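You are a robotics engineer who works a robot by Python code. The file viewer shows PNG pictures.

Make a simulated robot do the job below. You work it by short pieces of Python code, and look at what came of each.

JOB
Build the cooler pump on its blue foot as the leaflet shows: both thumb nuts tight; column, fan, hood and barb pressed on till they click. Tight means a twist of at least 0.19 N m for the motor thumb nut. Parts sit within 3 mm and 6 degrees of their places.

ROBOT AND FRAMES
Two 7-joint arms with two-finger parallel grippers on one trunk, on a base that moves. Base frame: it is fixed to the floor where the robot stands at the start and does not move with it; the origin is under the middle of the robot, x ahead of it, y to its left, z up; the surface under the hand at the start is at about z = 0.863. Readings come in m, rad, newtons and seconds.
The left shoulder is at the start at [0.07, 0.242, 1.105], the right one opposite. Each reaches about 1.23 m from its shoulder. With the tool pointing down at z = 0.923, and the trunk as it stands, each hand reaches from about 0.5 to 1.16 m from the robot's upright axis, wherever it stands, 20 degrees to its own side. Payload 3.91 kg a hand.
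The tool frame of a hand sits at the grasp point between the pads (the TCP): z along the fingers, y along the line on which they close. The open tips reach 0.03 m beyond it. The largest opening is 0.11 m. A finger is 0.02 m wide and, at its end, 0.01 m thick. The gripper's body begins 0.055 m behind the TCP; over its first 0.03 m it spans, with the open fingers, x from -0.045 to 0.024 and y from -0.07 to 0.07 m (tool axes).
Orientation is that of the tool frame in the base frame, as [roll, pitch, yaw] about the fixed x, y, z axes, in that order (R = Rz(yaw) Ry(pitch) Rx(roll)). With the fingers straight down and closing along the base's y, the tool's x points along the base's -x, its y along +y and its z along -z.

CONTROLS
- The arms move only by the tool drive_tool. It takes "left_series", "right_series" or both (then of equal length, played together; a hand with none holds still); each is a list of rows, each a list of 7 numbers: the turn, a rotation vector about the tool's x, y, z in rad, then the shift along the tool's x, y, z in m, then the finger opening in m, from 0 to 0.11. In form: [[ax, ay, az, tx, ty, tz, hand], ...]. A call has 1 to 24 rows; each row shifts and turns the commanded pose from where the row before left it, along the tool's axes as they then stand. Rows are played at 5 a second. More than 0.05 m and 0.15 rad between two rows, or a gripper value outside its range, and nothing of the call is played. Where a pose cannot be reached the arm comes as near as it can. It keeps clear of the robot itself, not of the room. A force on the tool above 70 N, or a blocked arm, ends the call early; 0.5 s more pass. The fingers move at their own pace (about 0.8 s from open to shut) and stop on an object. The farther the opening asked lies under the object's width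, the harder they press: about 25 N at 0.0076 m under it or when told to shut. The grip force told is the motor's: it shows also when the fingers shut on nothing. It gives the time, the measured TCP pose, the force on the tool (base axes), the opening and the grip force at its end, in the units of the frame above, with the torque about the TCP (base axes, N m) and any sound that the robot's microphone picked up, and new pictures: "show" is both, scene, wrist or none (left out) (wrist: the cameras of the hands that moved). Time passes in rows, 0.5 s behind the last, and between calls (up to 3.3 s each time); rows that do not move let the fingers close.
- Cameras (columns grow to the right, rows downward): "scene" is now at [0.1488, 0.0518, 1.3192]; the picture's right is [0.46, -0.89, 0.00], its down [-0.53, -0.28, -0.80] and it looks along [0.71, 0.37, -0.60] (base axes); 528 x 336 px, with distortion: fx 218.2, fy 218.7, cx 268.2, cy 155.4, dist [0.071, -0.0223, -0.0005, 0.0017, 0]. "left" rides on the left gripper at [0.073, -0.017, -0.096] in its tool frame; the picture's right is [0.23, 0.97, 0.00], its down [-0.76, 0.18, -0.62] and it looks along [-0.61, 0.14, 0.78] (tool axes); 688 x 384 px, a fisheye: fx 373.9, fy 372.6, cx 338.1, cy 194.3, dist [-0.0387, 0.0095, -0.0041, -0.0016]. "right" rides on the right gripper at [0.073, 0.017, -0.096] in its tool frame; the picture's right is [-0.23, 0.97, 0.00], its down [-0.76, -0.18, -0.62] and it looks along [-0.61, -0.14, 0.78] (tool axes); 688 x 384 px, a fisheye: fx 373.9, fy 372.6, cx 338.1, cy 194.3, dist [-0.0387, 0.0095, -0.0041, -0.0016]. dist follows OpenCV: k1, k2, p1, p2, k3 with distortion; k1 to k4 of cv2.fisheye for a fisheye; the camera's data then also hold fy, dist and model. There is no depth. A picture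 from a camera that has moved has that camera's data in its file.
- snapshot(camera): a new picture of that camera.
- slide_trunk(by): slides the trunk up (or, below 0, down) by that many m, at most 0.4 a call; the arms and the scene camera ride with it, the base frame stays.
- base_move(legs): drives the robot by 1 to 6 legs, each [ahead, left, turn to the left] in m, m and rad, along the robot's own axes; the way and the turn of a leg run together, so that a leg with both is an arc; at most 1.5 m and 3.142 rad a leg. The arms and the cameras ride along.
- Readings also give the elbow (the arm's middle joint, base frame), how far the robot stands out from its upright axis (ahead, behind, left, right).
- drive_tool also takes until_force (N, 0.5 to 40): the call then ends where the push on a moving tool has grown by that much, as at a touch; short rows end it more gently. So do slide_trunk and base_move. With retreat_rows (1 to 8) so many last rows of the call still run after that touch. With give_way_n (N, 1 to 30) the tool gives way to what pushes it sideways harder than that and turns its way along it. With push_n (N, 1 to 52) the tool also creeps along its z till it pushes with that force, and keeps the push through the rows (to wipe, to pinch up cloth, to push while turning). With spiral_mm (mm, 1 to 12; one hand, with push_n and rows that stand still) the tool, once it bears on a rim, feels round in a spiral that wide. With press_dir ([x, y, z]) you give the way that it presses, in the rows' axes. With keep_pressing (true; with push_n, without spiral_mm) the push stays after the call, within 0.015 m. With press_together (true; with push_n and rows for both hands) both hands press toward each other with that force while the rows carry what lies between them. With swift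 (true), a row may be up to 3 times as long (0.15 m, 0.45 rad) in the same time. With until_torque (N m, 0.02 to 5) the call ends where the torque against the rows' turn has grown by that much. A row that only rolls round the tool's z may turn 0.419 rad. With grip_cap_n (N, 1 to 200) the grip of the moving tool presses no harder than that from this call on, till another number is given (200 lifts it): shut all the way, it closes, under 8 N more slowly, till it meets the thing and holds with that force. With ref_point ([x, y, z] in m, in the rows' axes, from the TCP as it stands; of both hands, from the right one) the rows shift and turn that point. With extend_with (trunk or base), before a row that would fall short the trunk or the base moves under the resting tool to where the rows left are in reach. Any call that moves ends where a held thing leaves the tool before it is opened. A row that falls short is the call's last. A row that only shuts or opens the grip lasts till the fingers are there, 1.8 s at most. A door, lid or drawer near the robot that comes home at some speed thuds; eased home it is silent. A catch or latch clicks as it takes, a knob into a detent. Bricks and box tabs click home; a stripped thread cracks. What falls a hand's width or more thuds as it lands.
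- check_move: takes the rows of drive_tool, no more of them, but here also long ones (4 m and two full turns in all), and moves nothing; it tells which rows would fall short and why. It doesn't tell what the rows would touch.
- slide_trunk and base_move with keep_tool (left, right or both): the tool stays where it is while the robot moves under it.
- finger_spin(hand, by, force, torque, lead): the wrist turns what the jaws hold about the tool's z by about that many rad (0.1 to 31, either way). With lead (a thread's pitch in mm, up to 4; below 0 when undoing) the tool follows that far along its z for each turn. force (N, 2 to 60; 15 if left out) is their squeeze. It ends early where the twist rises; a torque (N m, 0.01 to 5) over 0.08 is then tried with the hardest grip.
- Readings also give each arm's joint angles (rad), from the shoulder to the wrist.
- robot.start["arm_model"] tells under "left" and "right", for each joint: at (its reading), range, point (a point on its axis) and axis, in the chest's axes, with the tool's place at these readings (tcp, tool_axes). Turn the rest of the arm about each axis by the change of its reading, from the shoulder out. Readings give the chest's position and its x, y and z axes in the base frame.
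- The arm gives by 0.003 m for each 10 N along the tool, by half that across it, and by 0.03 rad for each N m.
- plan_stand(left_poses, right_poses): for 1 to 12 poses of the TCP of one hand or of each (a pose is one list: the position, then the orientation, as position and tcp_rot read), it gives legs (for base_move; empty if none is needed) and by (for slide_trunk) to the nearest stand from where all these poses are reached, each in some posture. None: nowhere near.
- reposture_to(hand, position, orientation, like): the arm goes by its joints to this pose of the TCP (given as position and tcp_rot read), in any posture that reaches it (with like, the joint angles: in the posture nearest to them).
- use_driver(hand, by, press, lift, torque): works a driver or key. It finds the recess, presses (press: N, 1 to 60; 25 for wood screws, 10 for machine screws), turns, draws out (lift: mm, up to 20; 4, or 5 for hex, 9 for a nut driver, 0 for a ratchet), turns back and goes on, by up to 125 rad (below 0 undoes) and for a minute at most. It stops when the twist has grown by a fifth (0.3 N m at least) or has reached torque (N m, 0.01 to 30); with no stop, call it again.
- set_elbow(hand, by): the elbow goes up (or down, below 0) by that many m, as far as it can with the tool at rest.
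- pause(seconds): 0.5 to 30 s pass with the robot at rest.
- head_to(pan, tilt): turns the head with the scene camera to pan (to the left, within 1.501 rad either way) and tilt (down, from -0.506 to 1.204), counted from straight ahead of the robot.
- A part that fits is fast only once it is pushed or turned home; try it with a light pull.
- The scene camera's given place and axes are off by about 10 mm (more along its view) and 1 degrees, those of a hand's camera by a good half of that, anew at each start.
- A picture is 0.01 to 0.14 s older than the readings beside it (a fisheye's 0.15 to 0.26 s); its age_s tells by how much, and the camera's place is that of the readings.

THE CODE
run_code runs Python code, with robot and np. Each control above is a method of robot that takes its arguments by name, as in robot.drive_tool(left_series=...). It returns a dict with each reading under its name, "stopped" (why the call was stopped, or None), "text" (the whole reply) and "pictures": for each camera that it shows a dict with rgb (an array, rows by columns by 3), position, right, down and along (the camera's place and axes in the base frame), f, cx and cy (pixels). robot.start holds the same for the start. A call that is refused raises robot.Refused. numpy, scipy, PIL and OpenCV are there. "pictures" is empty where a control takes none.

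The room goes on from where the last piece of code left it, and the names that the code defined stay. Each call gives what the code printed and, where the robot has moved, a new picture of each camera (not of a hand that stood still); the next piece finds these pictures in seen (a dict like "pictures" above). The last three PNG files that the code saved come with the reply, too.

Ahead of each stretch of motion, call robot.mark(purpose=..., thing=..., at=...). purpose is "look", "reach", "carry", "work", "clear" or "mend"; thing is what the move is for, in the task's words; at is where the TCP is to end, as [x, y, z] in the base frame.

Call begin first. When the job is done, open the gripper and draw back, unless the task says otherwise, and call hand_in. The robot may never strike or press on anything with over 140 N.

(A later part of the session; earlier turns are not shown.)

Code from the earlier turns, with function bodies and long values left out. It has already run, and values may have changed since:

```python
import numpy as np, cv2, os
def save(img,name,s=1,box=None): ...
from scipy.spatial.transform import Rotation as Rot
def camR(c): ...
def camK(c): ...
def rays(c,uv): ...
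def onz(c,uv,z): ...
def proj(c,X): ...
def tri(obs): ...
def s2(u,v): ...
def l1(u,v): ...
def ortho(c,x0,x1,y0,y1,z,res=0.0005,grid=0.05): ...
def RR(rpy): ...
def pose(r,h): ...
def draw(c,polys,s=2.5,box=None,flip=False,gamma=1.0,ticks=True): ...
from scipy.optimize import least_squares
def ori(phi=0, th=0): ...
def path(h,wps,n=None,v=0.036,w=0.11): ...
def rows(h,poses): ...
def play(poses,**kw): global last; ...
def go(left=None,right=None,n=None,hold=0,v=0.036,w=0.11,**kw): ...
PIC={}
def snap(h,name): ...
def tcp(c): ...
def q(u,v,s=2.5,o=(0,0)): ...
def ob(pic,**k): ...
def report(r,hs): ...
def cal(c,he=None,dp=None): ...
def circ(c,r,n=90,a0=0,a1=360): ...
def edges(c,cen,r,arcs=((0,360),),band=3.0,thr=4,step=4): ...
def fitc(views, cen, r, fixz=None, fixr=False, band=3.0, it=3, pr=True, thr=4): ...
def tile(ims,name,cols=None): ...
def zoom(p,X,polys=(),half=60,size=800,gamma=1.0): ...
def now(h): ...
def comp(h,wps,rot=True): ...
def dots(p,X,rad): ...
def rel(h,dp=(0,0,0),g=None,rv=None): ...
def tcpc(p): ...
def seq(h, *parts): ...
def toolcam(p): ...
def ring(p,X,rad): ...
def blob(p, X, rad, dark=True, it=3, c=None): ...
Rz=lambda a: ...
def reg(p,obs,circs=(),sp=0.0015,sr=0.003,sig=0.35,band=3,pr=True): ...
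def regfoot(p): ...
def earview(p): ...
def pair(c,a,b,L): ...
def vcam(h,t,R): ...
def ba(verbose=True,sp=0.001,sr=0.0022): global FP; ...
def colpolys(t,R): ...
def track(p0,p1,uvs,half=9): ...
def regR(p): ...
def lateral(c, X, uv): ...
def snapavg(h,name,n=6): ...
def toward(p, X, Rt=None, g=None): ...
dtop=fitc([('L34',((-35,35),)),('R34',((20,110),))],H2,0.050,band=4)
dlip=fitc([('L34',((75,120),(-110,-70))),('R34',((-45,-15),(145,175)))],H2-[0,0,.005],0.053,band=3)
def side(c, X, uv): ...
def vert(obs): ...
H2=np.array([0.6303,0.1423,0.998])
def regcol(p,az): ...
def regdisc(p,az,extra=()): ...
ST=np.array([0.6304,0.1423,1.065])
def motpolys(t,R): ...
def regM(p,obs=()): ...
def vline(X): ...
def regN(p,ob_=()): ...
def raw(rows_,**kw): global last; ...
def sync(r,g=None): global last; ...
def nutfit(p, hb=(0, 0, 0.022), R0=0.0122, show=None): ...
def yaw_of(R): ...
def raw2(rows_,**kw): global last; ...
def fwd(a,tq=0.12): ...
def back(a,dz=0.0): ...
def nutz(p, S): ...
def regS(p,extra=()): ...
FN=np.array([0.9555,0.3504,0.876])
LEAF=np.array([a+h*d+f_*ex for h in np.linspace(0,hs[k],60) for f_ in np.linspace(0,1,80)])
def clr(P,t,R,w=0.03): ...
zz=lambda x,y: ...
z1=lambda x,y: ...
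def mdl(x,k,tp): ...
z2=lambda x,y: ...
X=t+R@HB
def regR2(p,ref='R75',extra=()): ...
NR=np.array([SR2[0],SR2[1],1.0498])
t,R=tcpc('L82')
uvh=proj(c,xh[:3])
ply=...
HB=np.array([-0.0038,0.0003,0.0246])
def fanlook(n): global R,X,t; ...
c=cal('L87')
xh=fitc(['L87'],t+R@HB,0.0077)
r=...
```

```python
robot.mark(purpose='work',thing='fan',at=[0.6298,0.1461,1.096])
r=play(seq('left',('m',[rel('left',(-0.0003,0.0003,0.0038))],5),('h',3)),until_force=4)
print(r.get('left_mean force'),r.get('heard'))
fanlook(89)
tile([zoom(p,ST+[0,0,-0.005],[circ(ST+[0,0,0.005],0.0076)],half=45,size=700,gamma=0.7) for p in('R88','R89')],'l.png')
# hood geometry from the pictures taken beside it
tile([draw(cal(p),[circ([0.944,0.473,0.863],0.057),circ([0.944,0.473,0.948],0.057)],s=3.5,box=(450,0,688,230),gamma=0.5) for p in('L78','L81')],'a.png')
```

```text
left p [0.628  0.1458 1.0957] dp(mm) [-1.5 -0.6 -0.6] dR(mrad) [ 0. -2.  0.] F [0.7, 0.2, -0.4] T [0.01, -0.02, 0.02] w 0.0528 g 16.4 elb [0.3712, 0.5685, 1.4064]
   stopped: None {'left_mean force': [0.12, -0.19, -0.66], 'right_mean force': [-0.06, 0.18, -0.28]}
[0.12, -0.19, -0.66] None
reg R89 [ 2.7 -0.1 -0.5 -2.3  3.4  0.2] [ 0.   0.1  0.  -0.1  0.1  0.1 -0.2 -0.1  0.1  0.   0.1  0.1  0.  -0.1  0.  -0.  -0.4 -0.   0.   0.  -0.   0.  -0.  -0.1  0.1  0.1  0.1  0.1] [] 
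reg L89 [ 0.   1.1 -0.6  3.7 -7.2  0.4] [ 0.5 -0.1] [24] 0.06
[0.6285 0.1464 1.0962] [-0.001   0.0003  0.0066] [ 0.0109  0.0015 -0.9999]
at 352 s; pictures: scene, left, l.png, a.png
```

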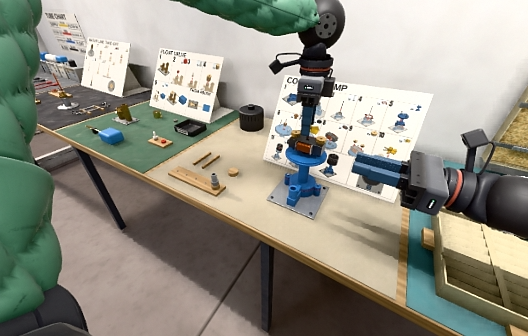

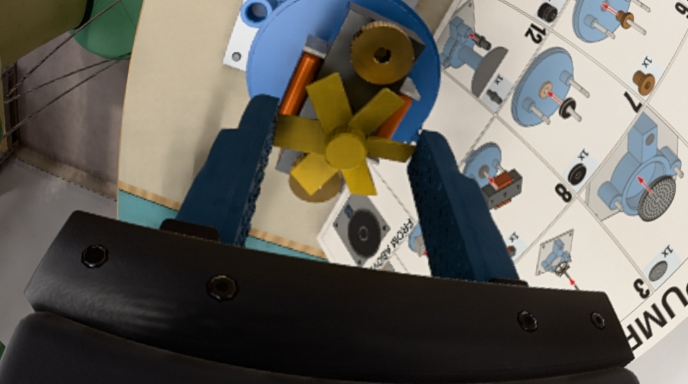

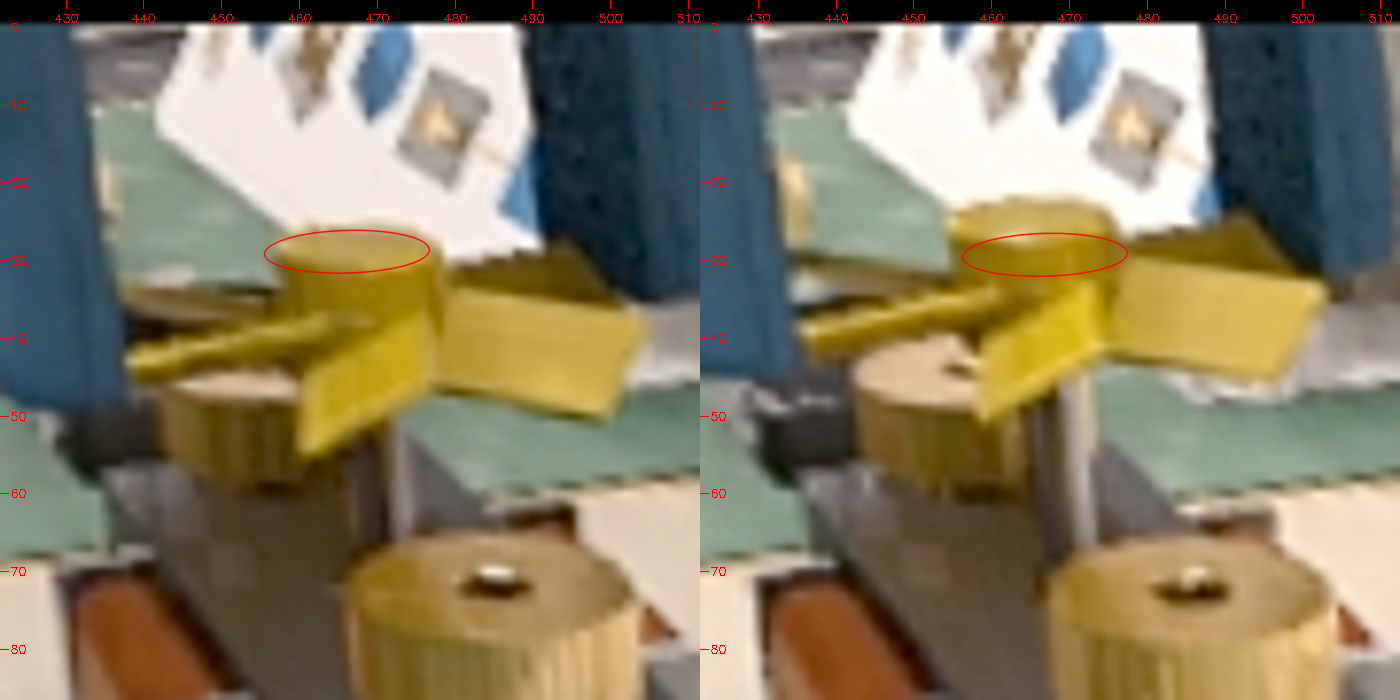

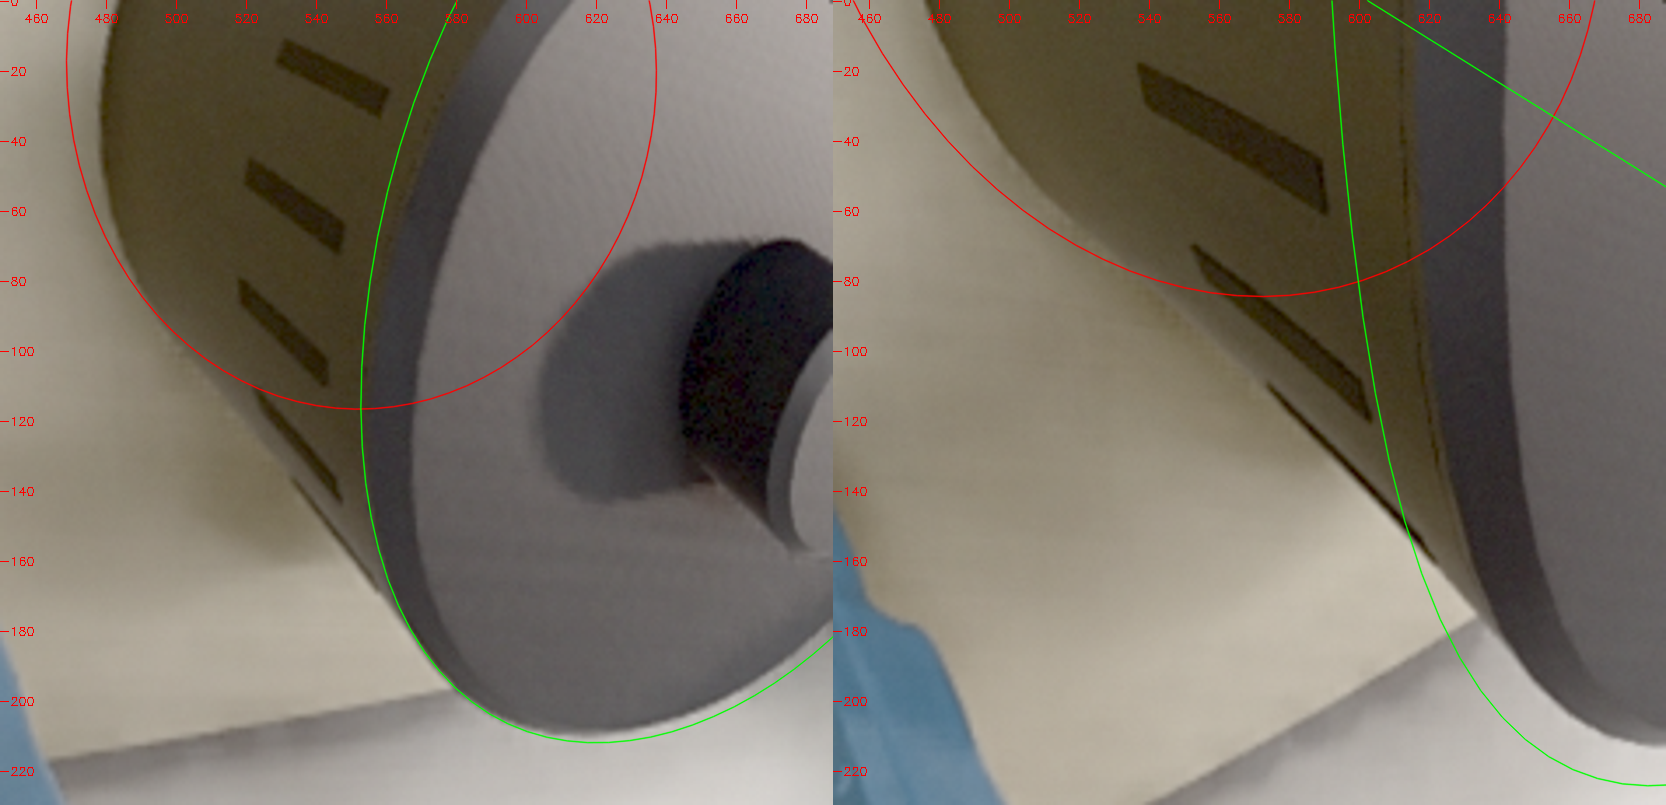

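```python
a78=lambda P:[(450+x/3.5-.4,y/3.5-.4) for x,y in P]
a81=lambda P:[(450+(x-833)/3.5-.4,y/3.5-.4) for x,y in P]
uu,vv=np.round(proj(cal('L15'),FN+[0,0.04,0.02])).astype(int)-110
a15=lambda P:[(uu+x/3.636-.4,vv+y/3.636-.4) for x,y in P]
OB=[('L78','b',a78([(110,0),(100,110),(113,230),(140,297)])),('L78','c',a78([(505,0),(415,180),(370,350),(367,480),(400,625)])),('L78','t',a78([(572,0),(460,190),(418,360),(414,500),(450,660),(700,712),(830,615)])),('L78','kb',a78([(705,300),(680,400),(690,445)])),('L78','kt',a78([(830,330),(780,420),(767,490),(790,550)])),
('L81','b',a81([(923,0),(960,90),(1020,170)])),('L81','c',a81([(1417,0),(1419,200),(1440,450),(1480,615)])),('L81','t',a81([(1507,0),(1503,200),(1520,480),(1580,680)])),
('L15','b',a15([(665,245),(560,280),(515,335),(760,275)])),('L15','c',a15([(665,401),(540,445),(478,540),(780,425)])),('L15','kt',a15([(663,558),(613,600),(715,600)])),('L15','kb',a15([(663,523)]))]
def f(x):
    cx,cy,Rr,zc,zt,Rt_,rk,zk=x[:8]; o=[]
    for p,k,P in OB:
        z,rad={'b':(0.863,Rr),'c':(zc,Rr),'t':(zt,Rt_),'kb':(zt,rk),'kt':(zk,rk)}[k]
        o.append((np.linalg.norm(onz(cal(p),np.array(P),z).reshape(-1,3)[:,:2]-[cx,cy],axis=1)-rad)*1e3)
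    return np.concatenate(o+[[(zt-zc-(Rr-Rt_))*500]])
s=least_squares(f,[0.945,0.476,0.056,0.945,0.949,0.052,0.0125,0.965],x_scale=1e-3); print(s.x,np.round(s.fun,1)); HG=s.x
def hoodpl(x,y,z0=0.863,g=None):
    g=HG if g is None else g; dz=z0-0.863
    return [circ([x,y,z0],g[2]),circ([x,y,g[3]+dz],g[2]),circ([x,y,g[4]+dz],g[5]),circ([x,y,g[4]+dz],g[6]),circ([x,y,g[7]+dz],g[6])]
tile([zoom(p,[HG[0],HG[1],0.92],hoodpl(*HG[:2]),half=h,size=700,gamma=0.6) for p,h in(('L15',70),('S75',22))],'a.png')
```

```text
[0.953  0.4755 0.0547 0.9416 0.9441 0.0509 0.0142 0.9595] [ 2.8  1.3  1.3  1.2  1.7  1.1  1.1  0.6  0.4  1.7  1.7  0.9  0.2  1.3  0.1 -1.1  1.3  0.  -0.6  1.3  0.2 -0.4 -0.6 -0.3  0.  -0.6 -1.3 -1.5 -1.3
 -0.8 -1.5 -1.6 -1.5 -0.4 -0.1 -1.5 -1.5 -1.7  0.4 -2.8  0.1  1.8 -0.9  0.7  1.2 -2.3 -0.6]
at 352 s; pictures: a.png
```

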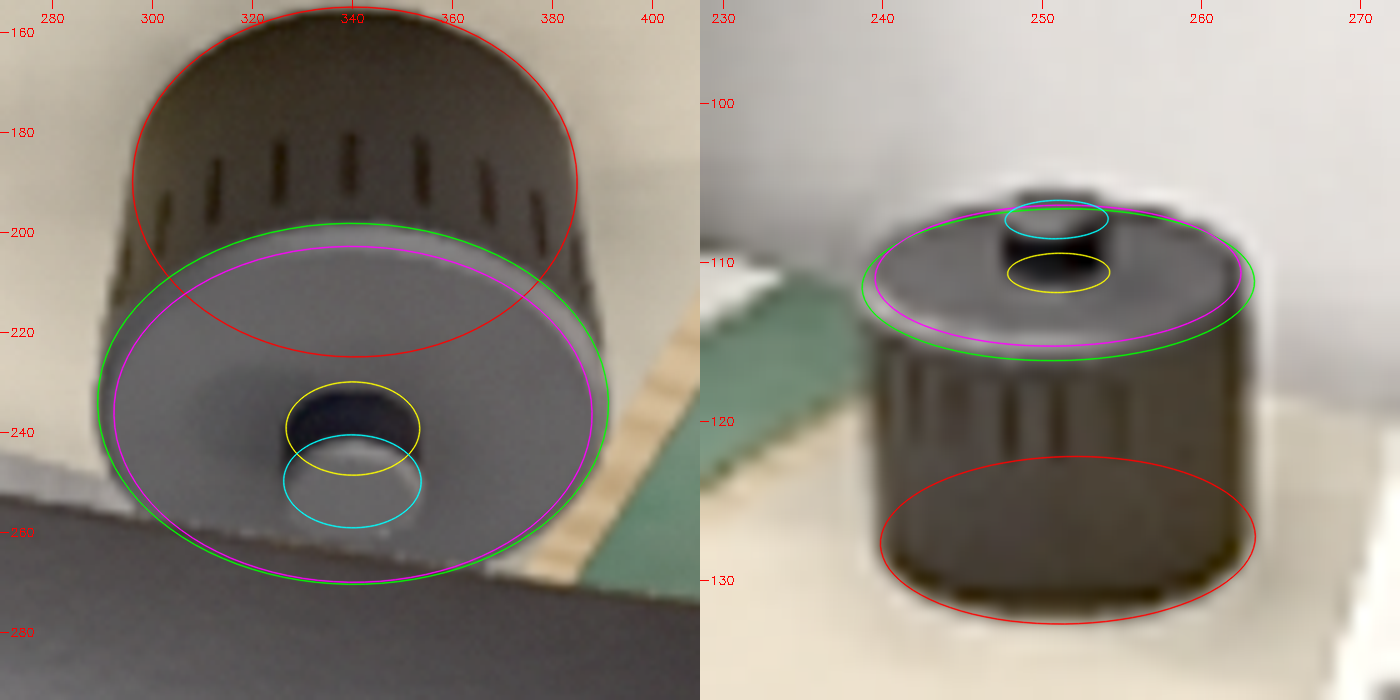

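```python
robot.mark(purpose='clear',thing='fan',at=[0.629,0.146,1.12])
r=play(seq('left',('m',[rel('left',(0.0005,0,-0.003))],2),('g',0.066),('m',[rel('left',(0.0005,0.002,0.027),0.066)],3)))
snap('right','R90'); snap('left','L90'); regR2('R90',ref='R82',extra=[NR,np.array([0.608,0.1002,1.011]),np.array([0.642,0.096,1.011])])
tile([draw(cal('L90'),(),s=4,box=(210,0,460,200),gamma=0.7),zoom('R90',ST+[0,0,-0.005],[circ(ST+[0,0,0.005],0.0076)],half=45,size=800,gamma=0.7)],'a.png')
assert r.get('heard') is None
robot.mark(purpose='reach',thing='hood',at=[0.953,0.4755,0.979])
W=comp('left',[((0.67,0.29,1.125),ori(-72,0),0.056),((0.80,0.445,1.095),ori(-55,0),0.046),((0.94,0.475,1.05),ori(-45,0),None),((0.952,0.4755,1.028),ori(-45,0),None),((0.952,0.4755,1.018),ori(-45,0),None),((0.952,0.4755,1.006),ori(-45,0),None)])
sq=seq('left',('m',W[:-1],17),('m',W[-1:],3),('h',1))
print(min(min(clr(LEAF,p,R_,0.06).values()) for p,R_,g in sq['left']))
r=play(sq,grip_cap_n=200)
snap('left','L91'); t,R=tcp(PIC['L91']); print(t,R[:,2])
save(draw(cal('L91'),hoodpl(*HG[:2]),s=3.5,box=(180,0,520,260),gamma=0.6),'l.png')
```

```text
left p [0.6291 0.1482 1.1238] dp(mm) [-0.9 -0.2  0.5] dR(mrad) [0. 0. 0.] F [0.6, 0.3, -0.2] T [-0.02, 0.02, 0.01] w 0.0661 g 0.1 elb [0.3644, 0.5683, 1.418]
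reg R90 [ 2.1  0.2 -0.5 -2.2  2.6 -0.1] [ 0.   0.1  0.1 -0.1  0.1 -0.1 -0.3 -0.2  0.   0.1  0.   0.1  0.1  0.  -0.1  0.1 -0.1 -0.2 -0.   0.1 -0.   0.1  0.3  0.  -0.1 -0.1] [] 
0.09374602809271072
left p [0.9509 0.4769 1.0049] dp(mm) [-2.5 -0.2 -0.7] dR(mrad) [-3. -5.  3.] F [0.1, -0.1, -0.2] T [0.03, 0.0, -0.01] w 0.047 g 0.0 elb [0.4563, 0.5701, 1.2915]
[0.9506 0.4771 1.0041] [ 0.0032 -0.0023 -1.    ]
at 359 s; pictures: scene, right, left, a.png, l.png
```

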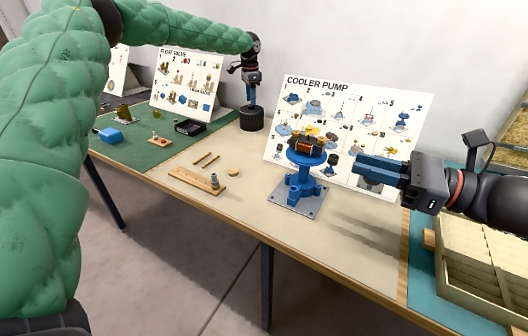

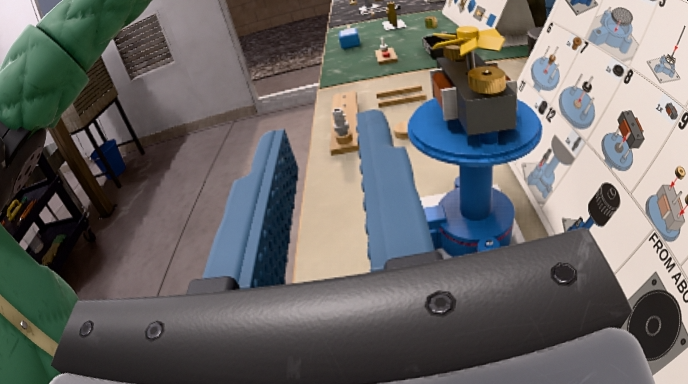

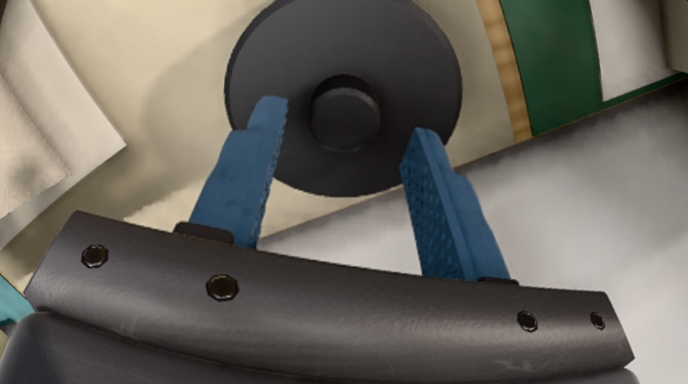

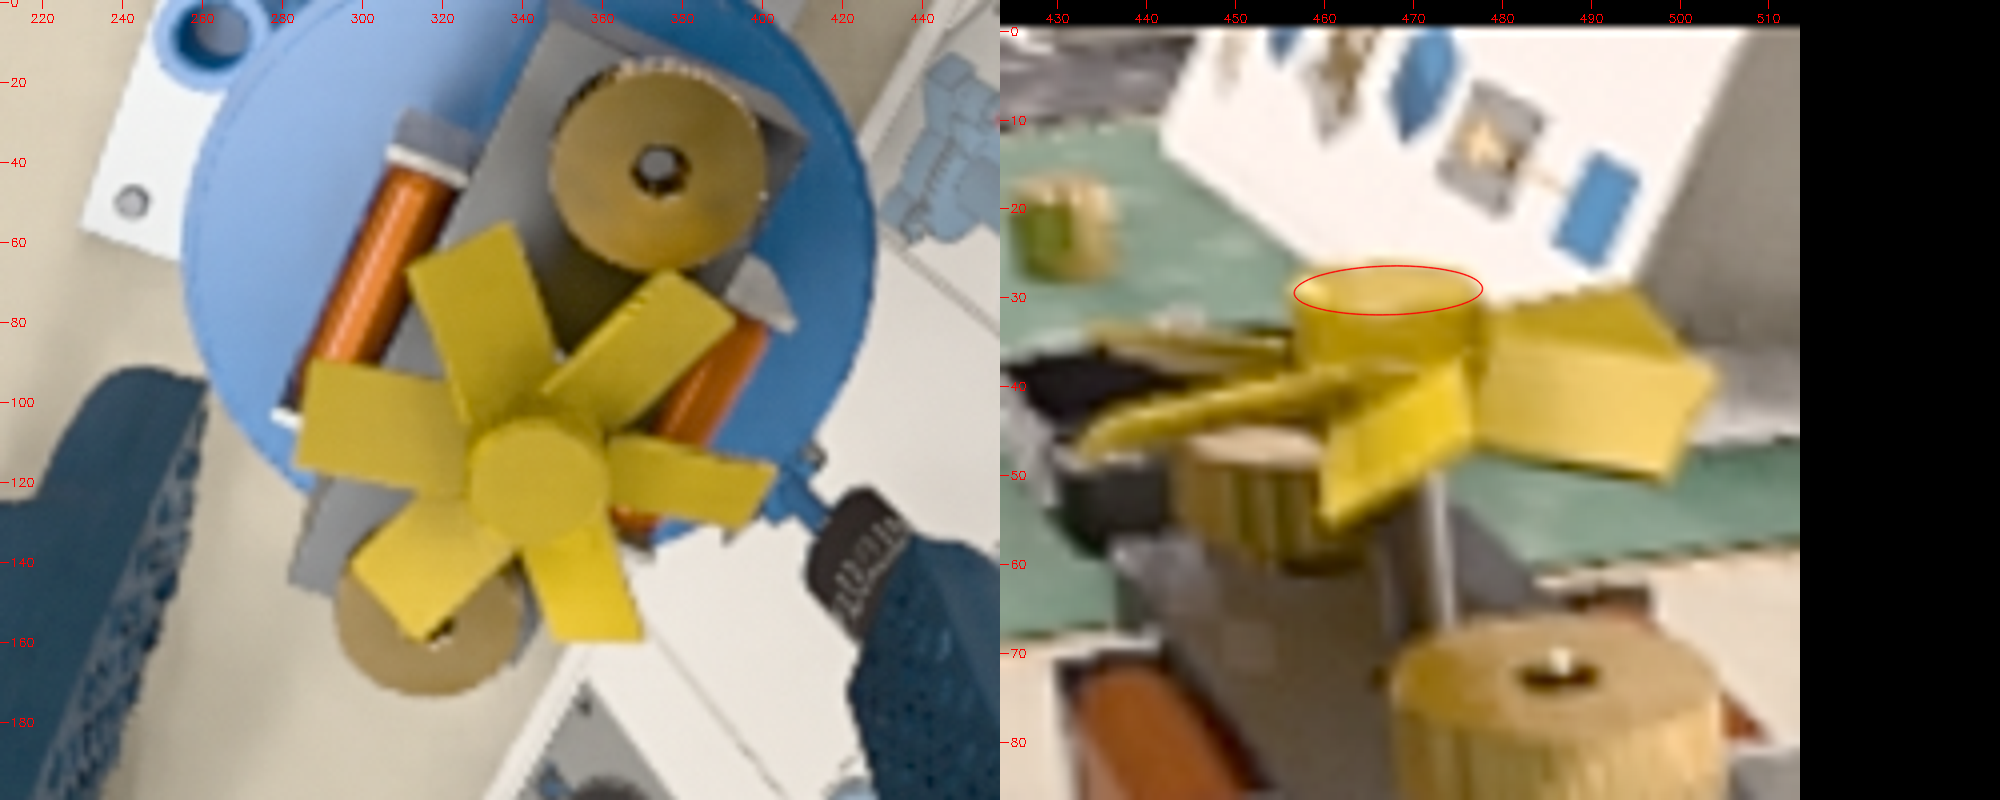

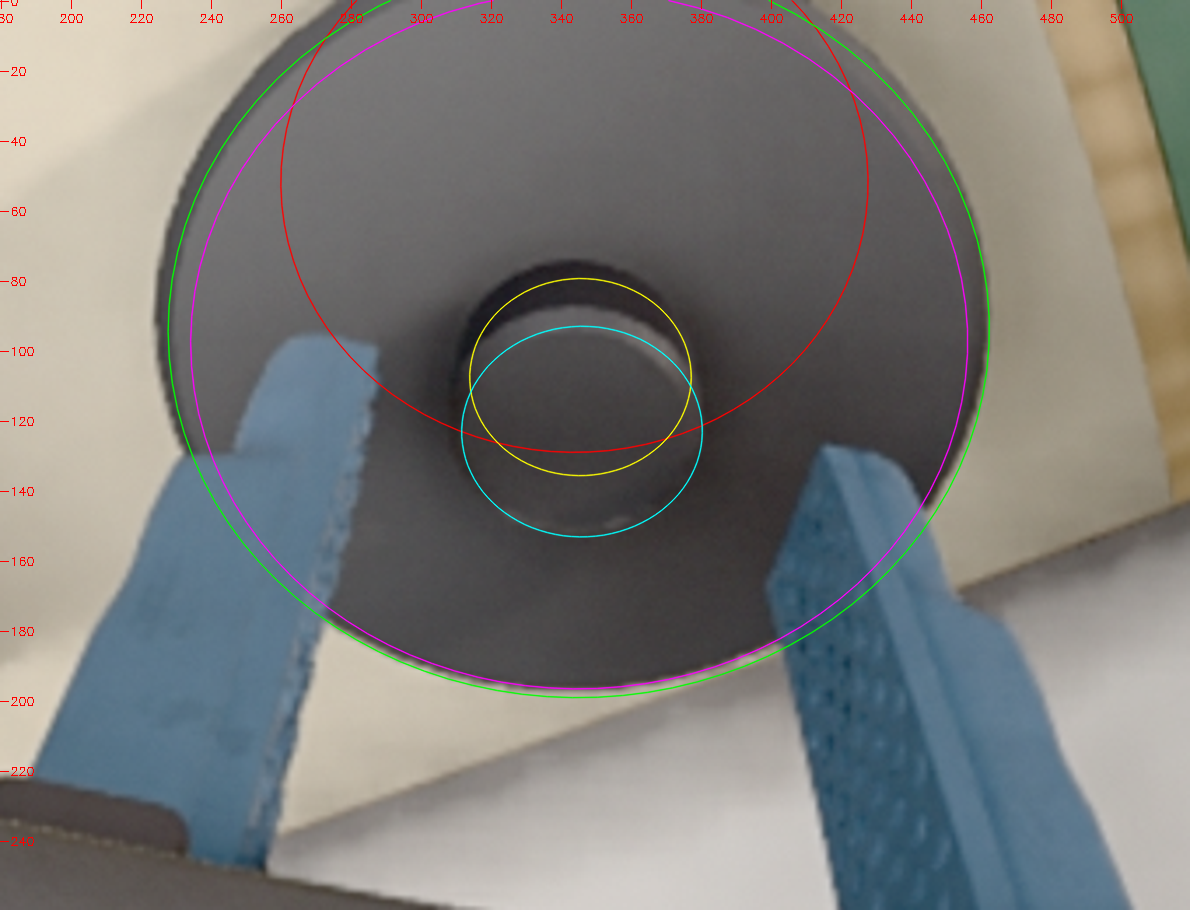

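```python
xo=fitc([('L91',((10,105),(190,255)))],[HG[0]-0.001,HG[1]+0.001,0.9416],0.0555,band=5)
xk=fitc([('L91',((90,210),))],[xo[0],xo[1],0.9445],0.0145,band=4)
print(R.T@(xo[:3]-t))
T=np.array([xo[0],xo[1],0.9785]); Rt=ori(-45,0)
w=rel('left',T-t,0.040,Rot.from_matrix(Rt@R.T).as_rotvec()*0.7)
print(robot.check_move(left_series=rows('left',seq('left',('m',[w],6))['left']))['text'])
r=play(seq('left',('m',[w],6)),until_force=4)
snap('left','L92'); t,R=tcp(PIC['L92']); print(t,R[:,2])
xo=fitc([('L92',((20,105),(190,240)))],xo[:3],0.0555,band=6); print(R.T@(xo[:3]-t))
save(draw(cal('L92'),hoodpl(*xo[:2]),s=3.5,box=(180,0,520,260),gamma=0.6),'l.png')
```

```text
['L91'] [950.79 475.73 941.6   55.26] n [35] med 0.06
['L91'] [950.84 475.78 944.5   14.84] n [27] med 0.05
[-0.0008 -0.0009  0.0625]
every row is in reach
left p [0.9516 0.4753 0.9795] dp(mm) [-1.9 -0.5 -0.5] dR(mrad) [ 2. -0.  3.] F [0.4, 0.0, 0.6] T [-0.01, 0.0, -0.01] w 0.041 g 0.1 elb [0.4619, 0.572, 1.2805]
[0.9525 0.4753 0.9801] [-0.0013  0.0051 -1.    ]
['L92'] [953.03 476.32 941.6   55.87] n [32] med 0.07
[0.0002 0.001  0.0385]
at 361 s; pictures: scene, left, l.png
```

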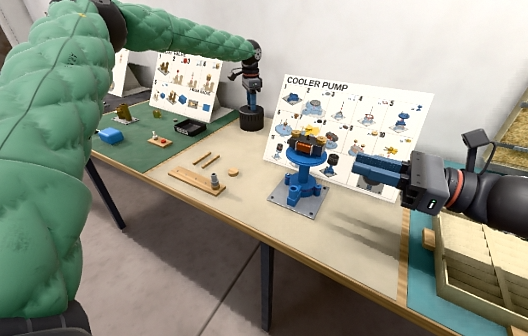

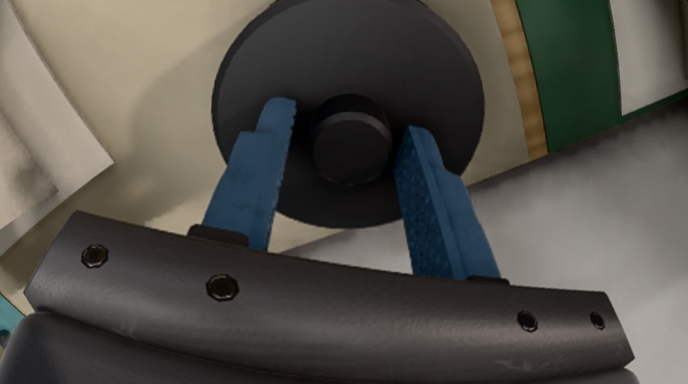

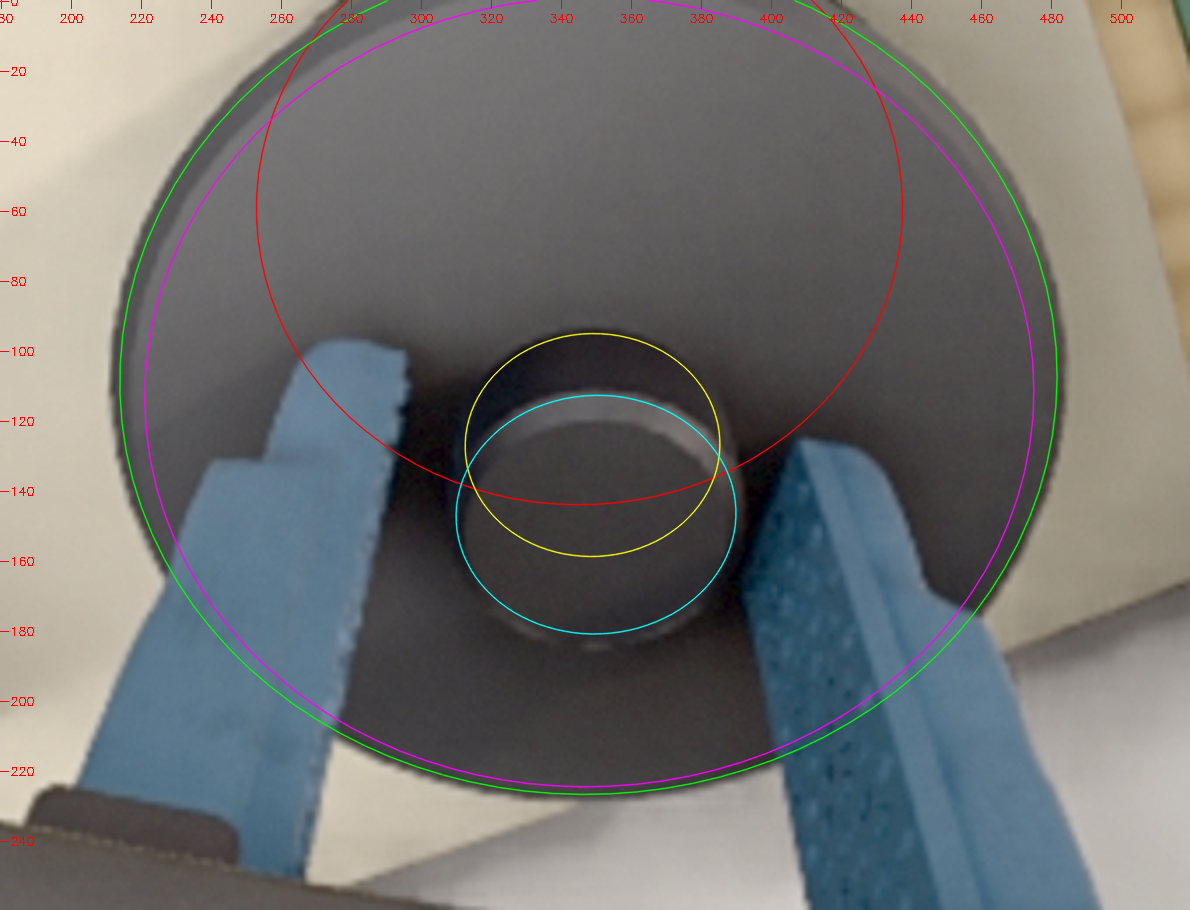

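```python
r=play(seq('left',('g',0.015),('h',1)))
snap('left','L93'); t,R=tcp(PIC['L93']); print(t,R[:,2],r['left_position'],r['left_tcp_rot'])
xo=fitc([('L93',((20,105),(190,240)))],xo[:3],0.0558,band=4); print(R.T@(xo[:3]-t))
xk=fitc([('L93',((90,210),))],[xo[0],xo[1],0.9445],0.015,band=4)
R93=R.copy(); t93=t.copy()
HB=R.T@(np.array([xo[0],xo[1],0.863])-t); print(HB)
Rt=Rz(-15)@R; T=np.array([H2[0],H2[1],1.058])-Rt@HB; print(T)
W=comp('left',[((t[0],t[1],1.01),R,None),((0.90,0.475,1.07),R,None),((0.77,0.44,1.16),Rz(-5)@R,None),((0.655,0.28,1.212),Rz(-12)@R,None),((T[0],T[1],1.212),Rt,None),((T[0],T[1],1.200),Rt,None),(T,Rt,None)])
sq=seq('left',('m',W[:-1],18),('m',W[-1:],5),('h',1))
for p,R_,g in sq['left']:
    q_=(LEAF-p)@R_; dd=np.hypot(np.maximum(0,np.hypot(q_[:,0],q_[:,1])-0.056),np.maximum(0,np.abs(q_[:,2]-0.076)-0.042)).min()
    print(np.round(p,3),round(dd,3))
print(robot.check_move(left_series=rows('left',sq['left']))['text'])
```

```text
left p [0.9521 0.4755 0.9797] dp(mm) [-1.4 -0.3 -0.3] dR(mrad) [ 2. -0.  3.] F [0.4, 1.0, -0.1] T [-0.02, 0.0, 0.0] w 0.0288 g 24.8 elb [0.4637, 0.5718, 1.2809]
   stopped: None {'left_mean force': [0.66, 0.7, 0.42], 'right_mean force': [0.0, 0.0, 0.04]}
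[0.9535 0.4762 0.98  ] [-0.0034  0.0042 -1.    ] [0.9521, 0.4755, 0.9797] [3.14, -0.005, 2.357]
['L93'] [953.25 476.67 941.6   55.64] n [33] med 0.05
[0.0003 0.0002 0.0384]
['L93'] [953.37 476.52 944.5   15.1 ] n [23] med 0.05
[-0.0001  0.0001  0.117 ]
[0.6304 0.1418 1.175 ]
[0.954 0.476 0.989] 0.179
[0.953 0.476 1.012] 0.172
[0.932 0.475 1.044] 0.151
[0.898 0.475 1.072] 0.131
[0.867 0.471 1.098] 0.116
[0.832 0.463 1.122] 0.103
[0.799 0.452 1.144] 0.091
[0.769 0.439 1.161] 0.087
[0.742 0.419 1.175] 0.085
[0.715 0.39  1.189] 0.087
[0.69  0.355 1.201] 0.095
[0.669 0.317 1.209] 0.109
[0.655 0.28  1.212] 0.119
[0.645 0.235 1.212] 0.124
[0.636 0.183 1.212] 0.127
[0.631 0.147 1.212] 0.128
[0.63  0.141 1.21 ] 0.127
[0.63  0.141 1.2  ] 0.122
[0.63  0.141 1.198] 0.121
[0.63  0.141 1.192] 0.118
[0.63  0.141 1.183] 0.113
[0.63  0.141 1.177] 0.11
[0.63  0.141 1.175] 0.109
[0.63  0.141 1.175] 0.109
every row is in reach
at 361 s; pictures: scene, left
```

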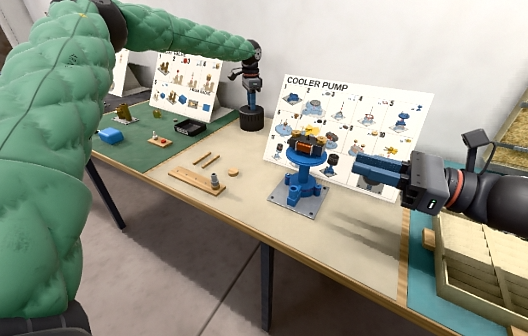

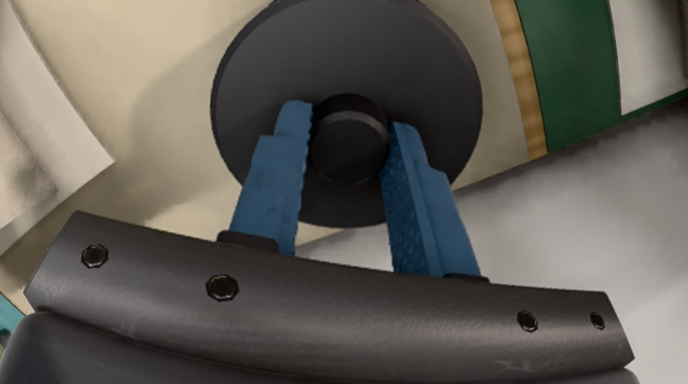

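```python
robot.mark(purpose='carry',thing='hood',at=[0.6304,0.1418,1.111])
r=play(sq)
EXR=[np.array([0.608,0.1002,1.011]),np.array([0.642,0.096,1.011])]
snap('left','L94'); snap('right','R94'); regR2('R94',ref='R82',extra=EXR)
t,R=tcp(PIC['L94']); X=t+R@HB; print(t,R[:,2],X)
ply=hoodpl(X[0],X[1],X[2])[:2]+[circ(dlip[:3],dlip[3]),circ(dtop[:3],dtop[3])]
tile([draw(cal('L94'),ply,s=3,box=(150,0,550,260),gamma=0.7),draw(cal('R94'),ply,s=4,box=(370,0,580,195),gamma=0.6)],'l.png')
```

```text
Traceback (most recent call last):
  File "code145", line 2, in <module>
    r=play(sq)
  File "code6", line 41, in play
    r=robot.drive_tool(**a,**kw); last=r
Refused: row 15 steps farther than a row can; nothing moved
at 361 s; pictures: scene
```

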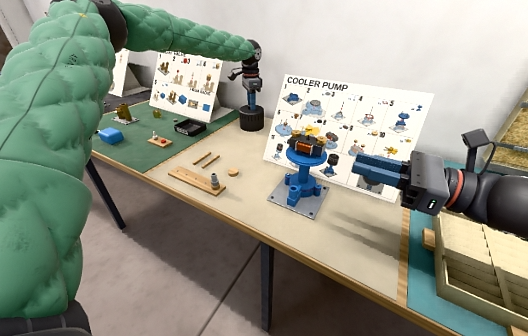

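View /workdir/runs/start0/l.png

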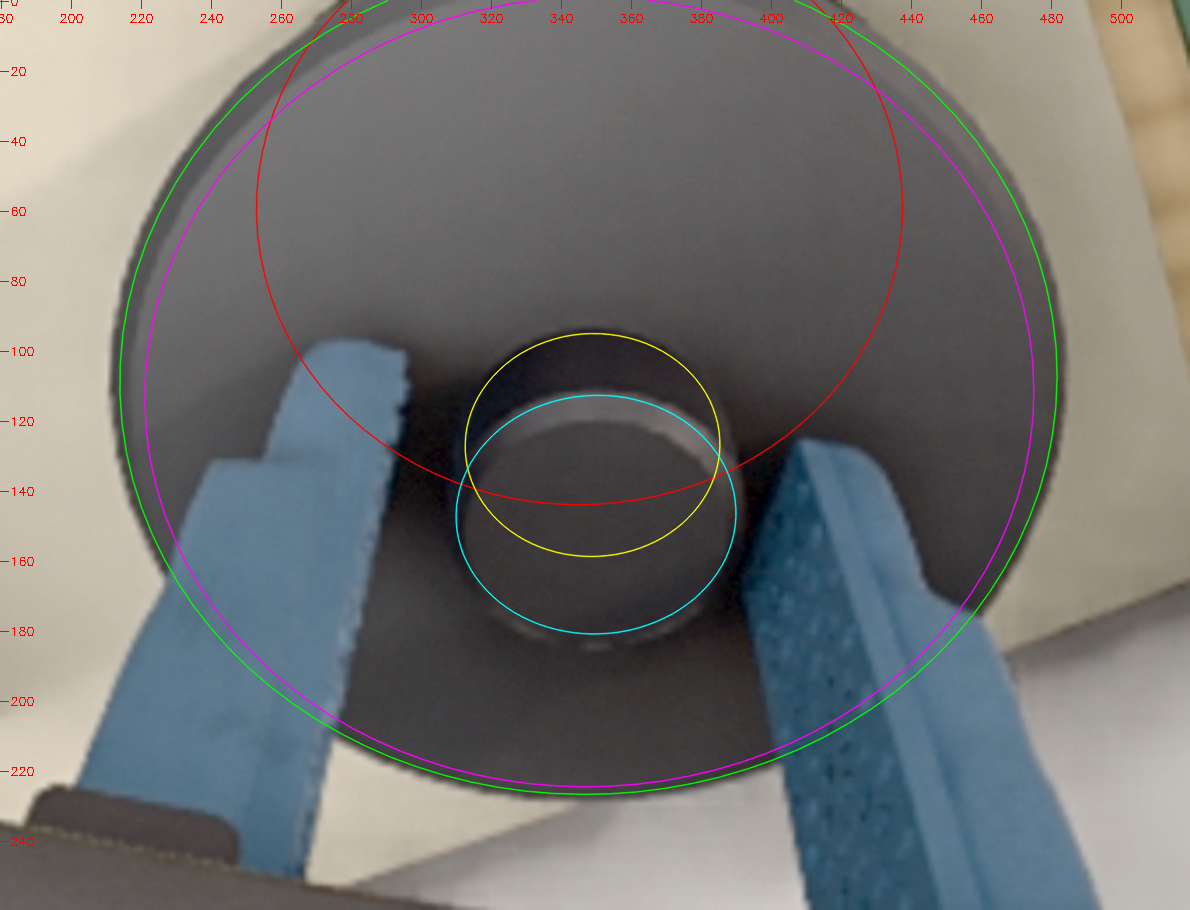

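```python
sq=seq('left',('m',W[:-1],20),('m',W[-1:],4))
r=play(sq)
EXR=[np.array([0.608,0.1002,1.011]),np.array([0.642,0.096,1.011])]
snap('left','L94'); snap('right','R94'); regR2('R94',ref='R82',extra=EXR); snap('scene','S94')
t,R=tcp(PIC['L94']); X=t+R@HB; print(t,R[:,2],X)
HG[2]=0.0555
ply=hoodpl(X[0],X[1],X[2])[:2]+[circ(dlip[:3],dlip[3]),circ(dtop[:3],dtop[3])]
tile([draw(cal('L94'),ply,s=3,box=(150,0,550,260),gamma=0.7),draw(cal('R94'),ply,s=4,box=(370,0,580,195),gamma=0.6)],'l.png')
```

```text
left p [0.6307 0.1423 1.1751] dp(mm) [0.3 0.9 0.1] dR(mrad) [4. 2. 3.] F [-0.1, -0.1, -0.8] T [-0.02, 0.03, -0.02] w 0.0288 g 25.3 elb [0.366, 0.5672, 1.4182]
reg R94 [ 1.6 -0.6 -0.7 -0.2  0.5 -0.4] [-0.1 -0.   0.2 -0.1  0.1  0.1 -0.1 -0.2 -0.   0.1  0.  -0.   0.2  0.1 -0.3 -0.1 -0.   0.1 -0.   0.1] [] 
[0.6313 0.1421 1.176 ] [-0.0011  0.0063 -1.    ] [0.6313 0.1428 1.059 ]
at 367 s; pictures: scene, right, left
```

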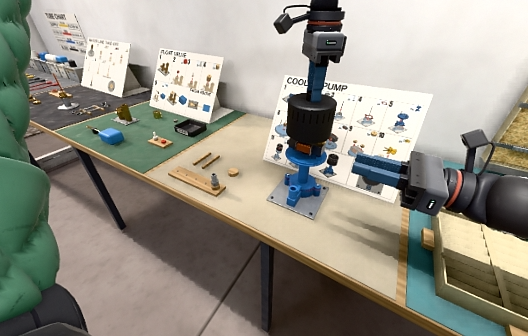

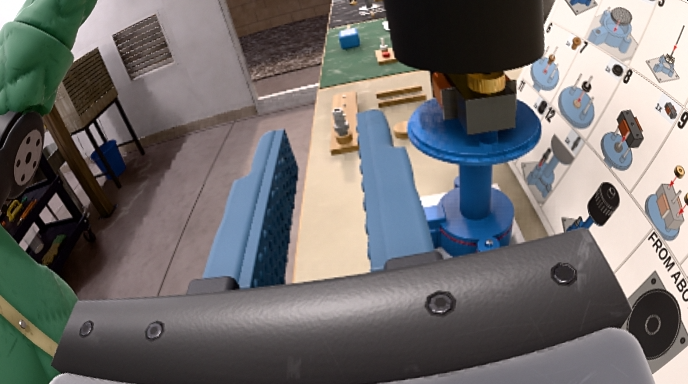

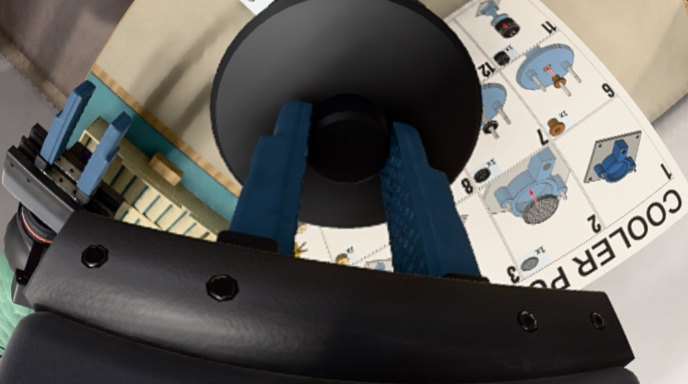

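View /workdir/runs/start0/l.png

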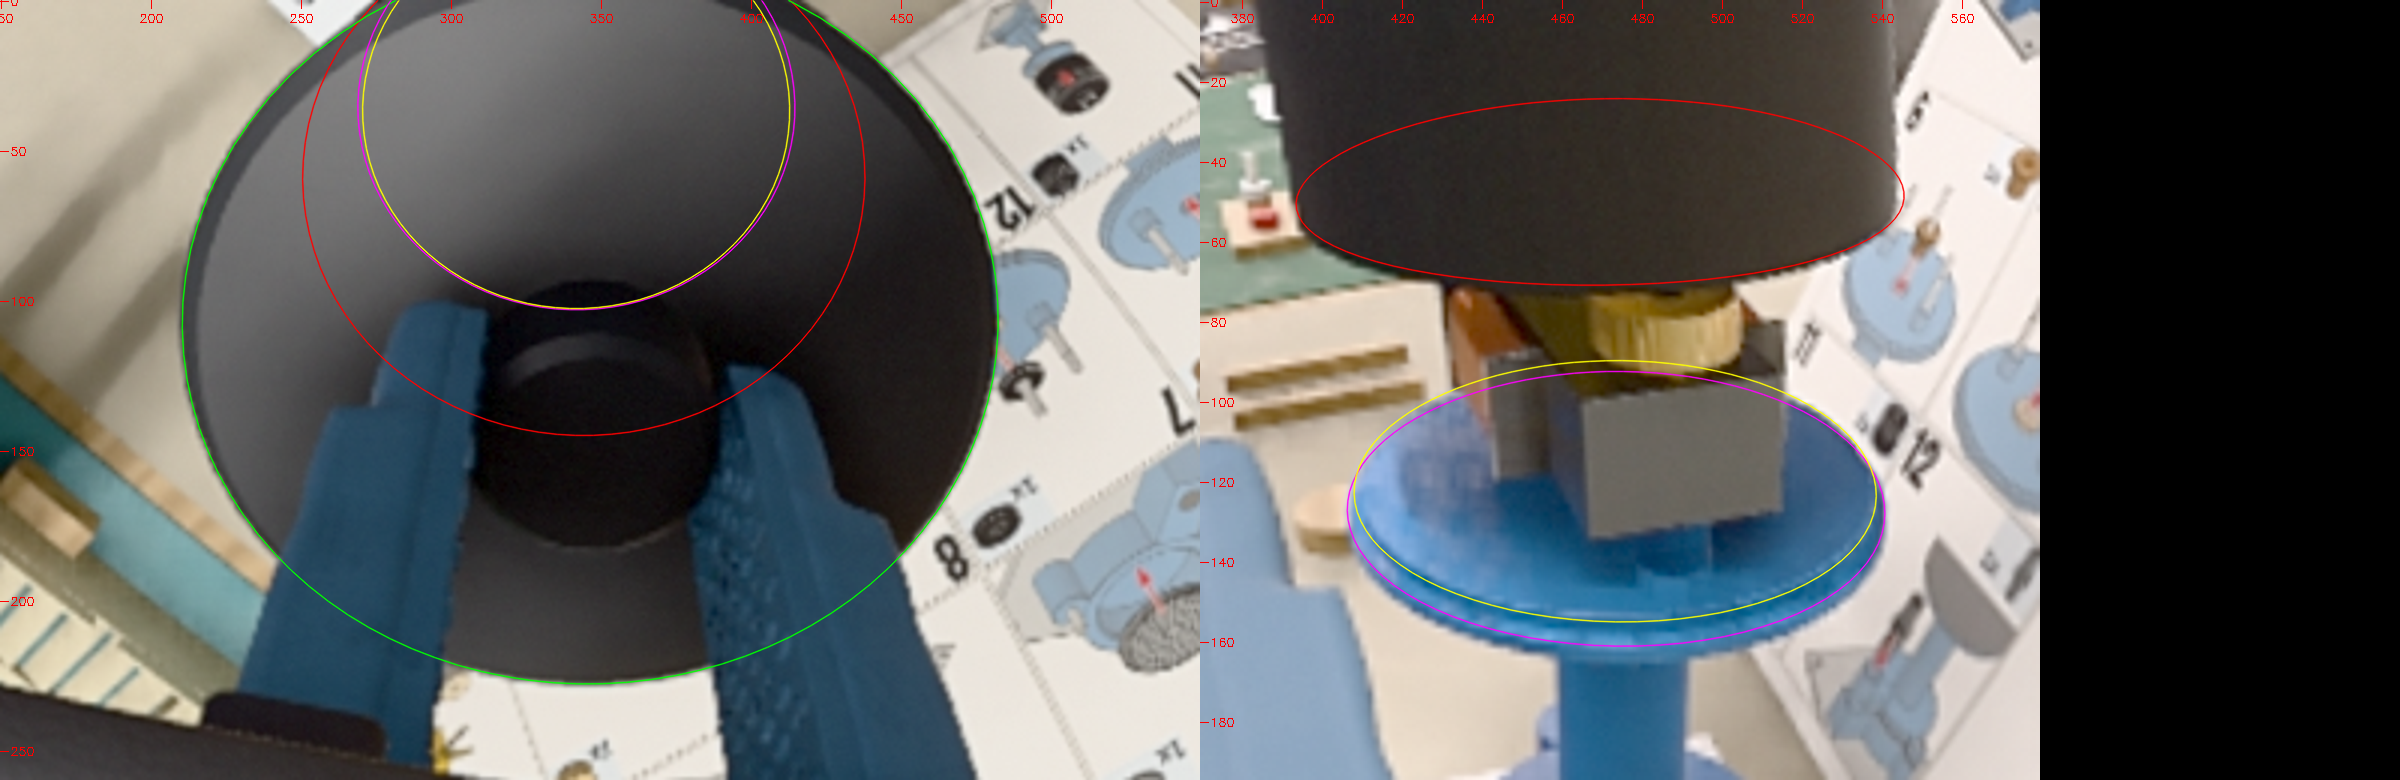

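```python
r=play(seq('left',('m',[rel('left',(-0.0004,-0.0003,-0.055))],10),('h',1)),until_force=4)
def hoodlook(n):
    global t,R,X
    L,R_,S_='L%s'%n,'R%s'%n,'S%s'%n
    snap('left',L); snap('right',R_); regR2(R_,ref='R94'); snap('scene',S_)
    t,R=tcp(PIC[L]); X=t+R@HB; print(t,R[:,2],X)
    ply=hoodpl(X[0],X[1],X[2])[:2]+[circ(dlip[:3],dlip[3]),circ(dtop[:3],dtop[3])]
    tile([draw(cal(R_),(),s=6,box=(370,0,580,195),gamma=0.6),draw(cal(S_),(),s=14,box=(270,90,345,173),gamma=0.6)],'l.png')
hoodlook(95)
```

```text
left p [0.6309 0.1416 1.1214] dp(mm) [0.9 0.5 1.4] dR(mrad) [4. 2. 3.] F [1.0, 0.6, -1.6] T [-0.04, 0.0, -0.01] w 0.0288 g 25.3 elb [0.3767, 0.5686, 1.4036]
reg R95 [ 1.1 -0.7 -0.6 -0.5 -0.2 -1.2] [-0.  -0.   0.  -0.  -0.1  0.  -0.2 -0.   0.3  0.   0.1 -0.   0.   0.  -0.   0.  -0.  -0. ] [] 
[0.6308 0.1406 1.1219] [ 0.0005  0.0069 -1.    ] [0.6311 0.1414 1.0049]
at 370 s; pictures: scene, left
```

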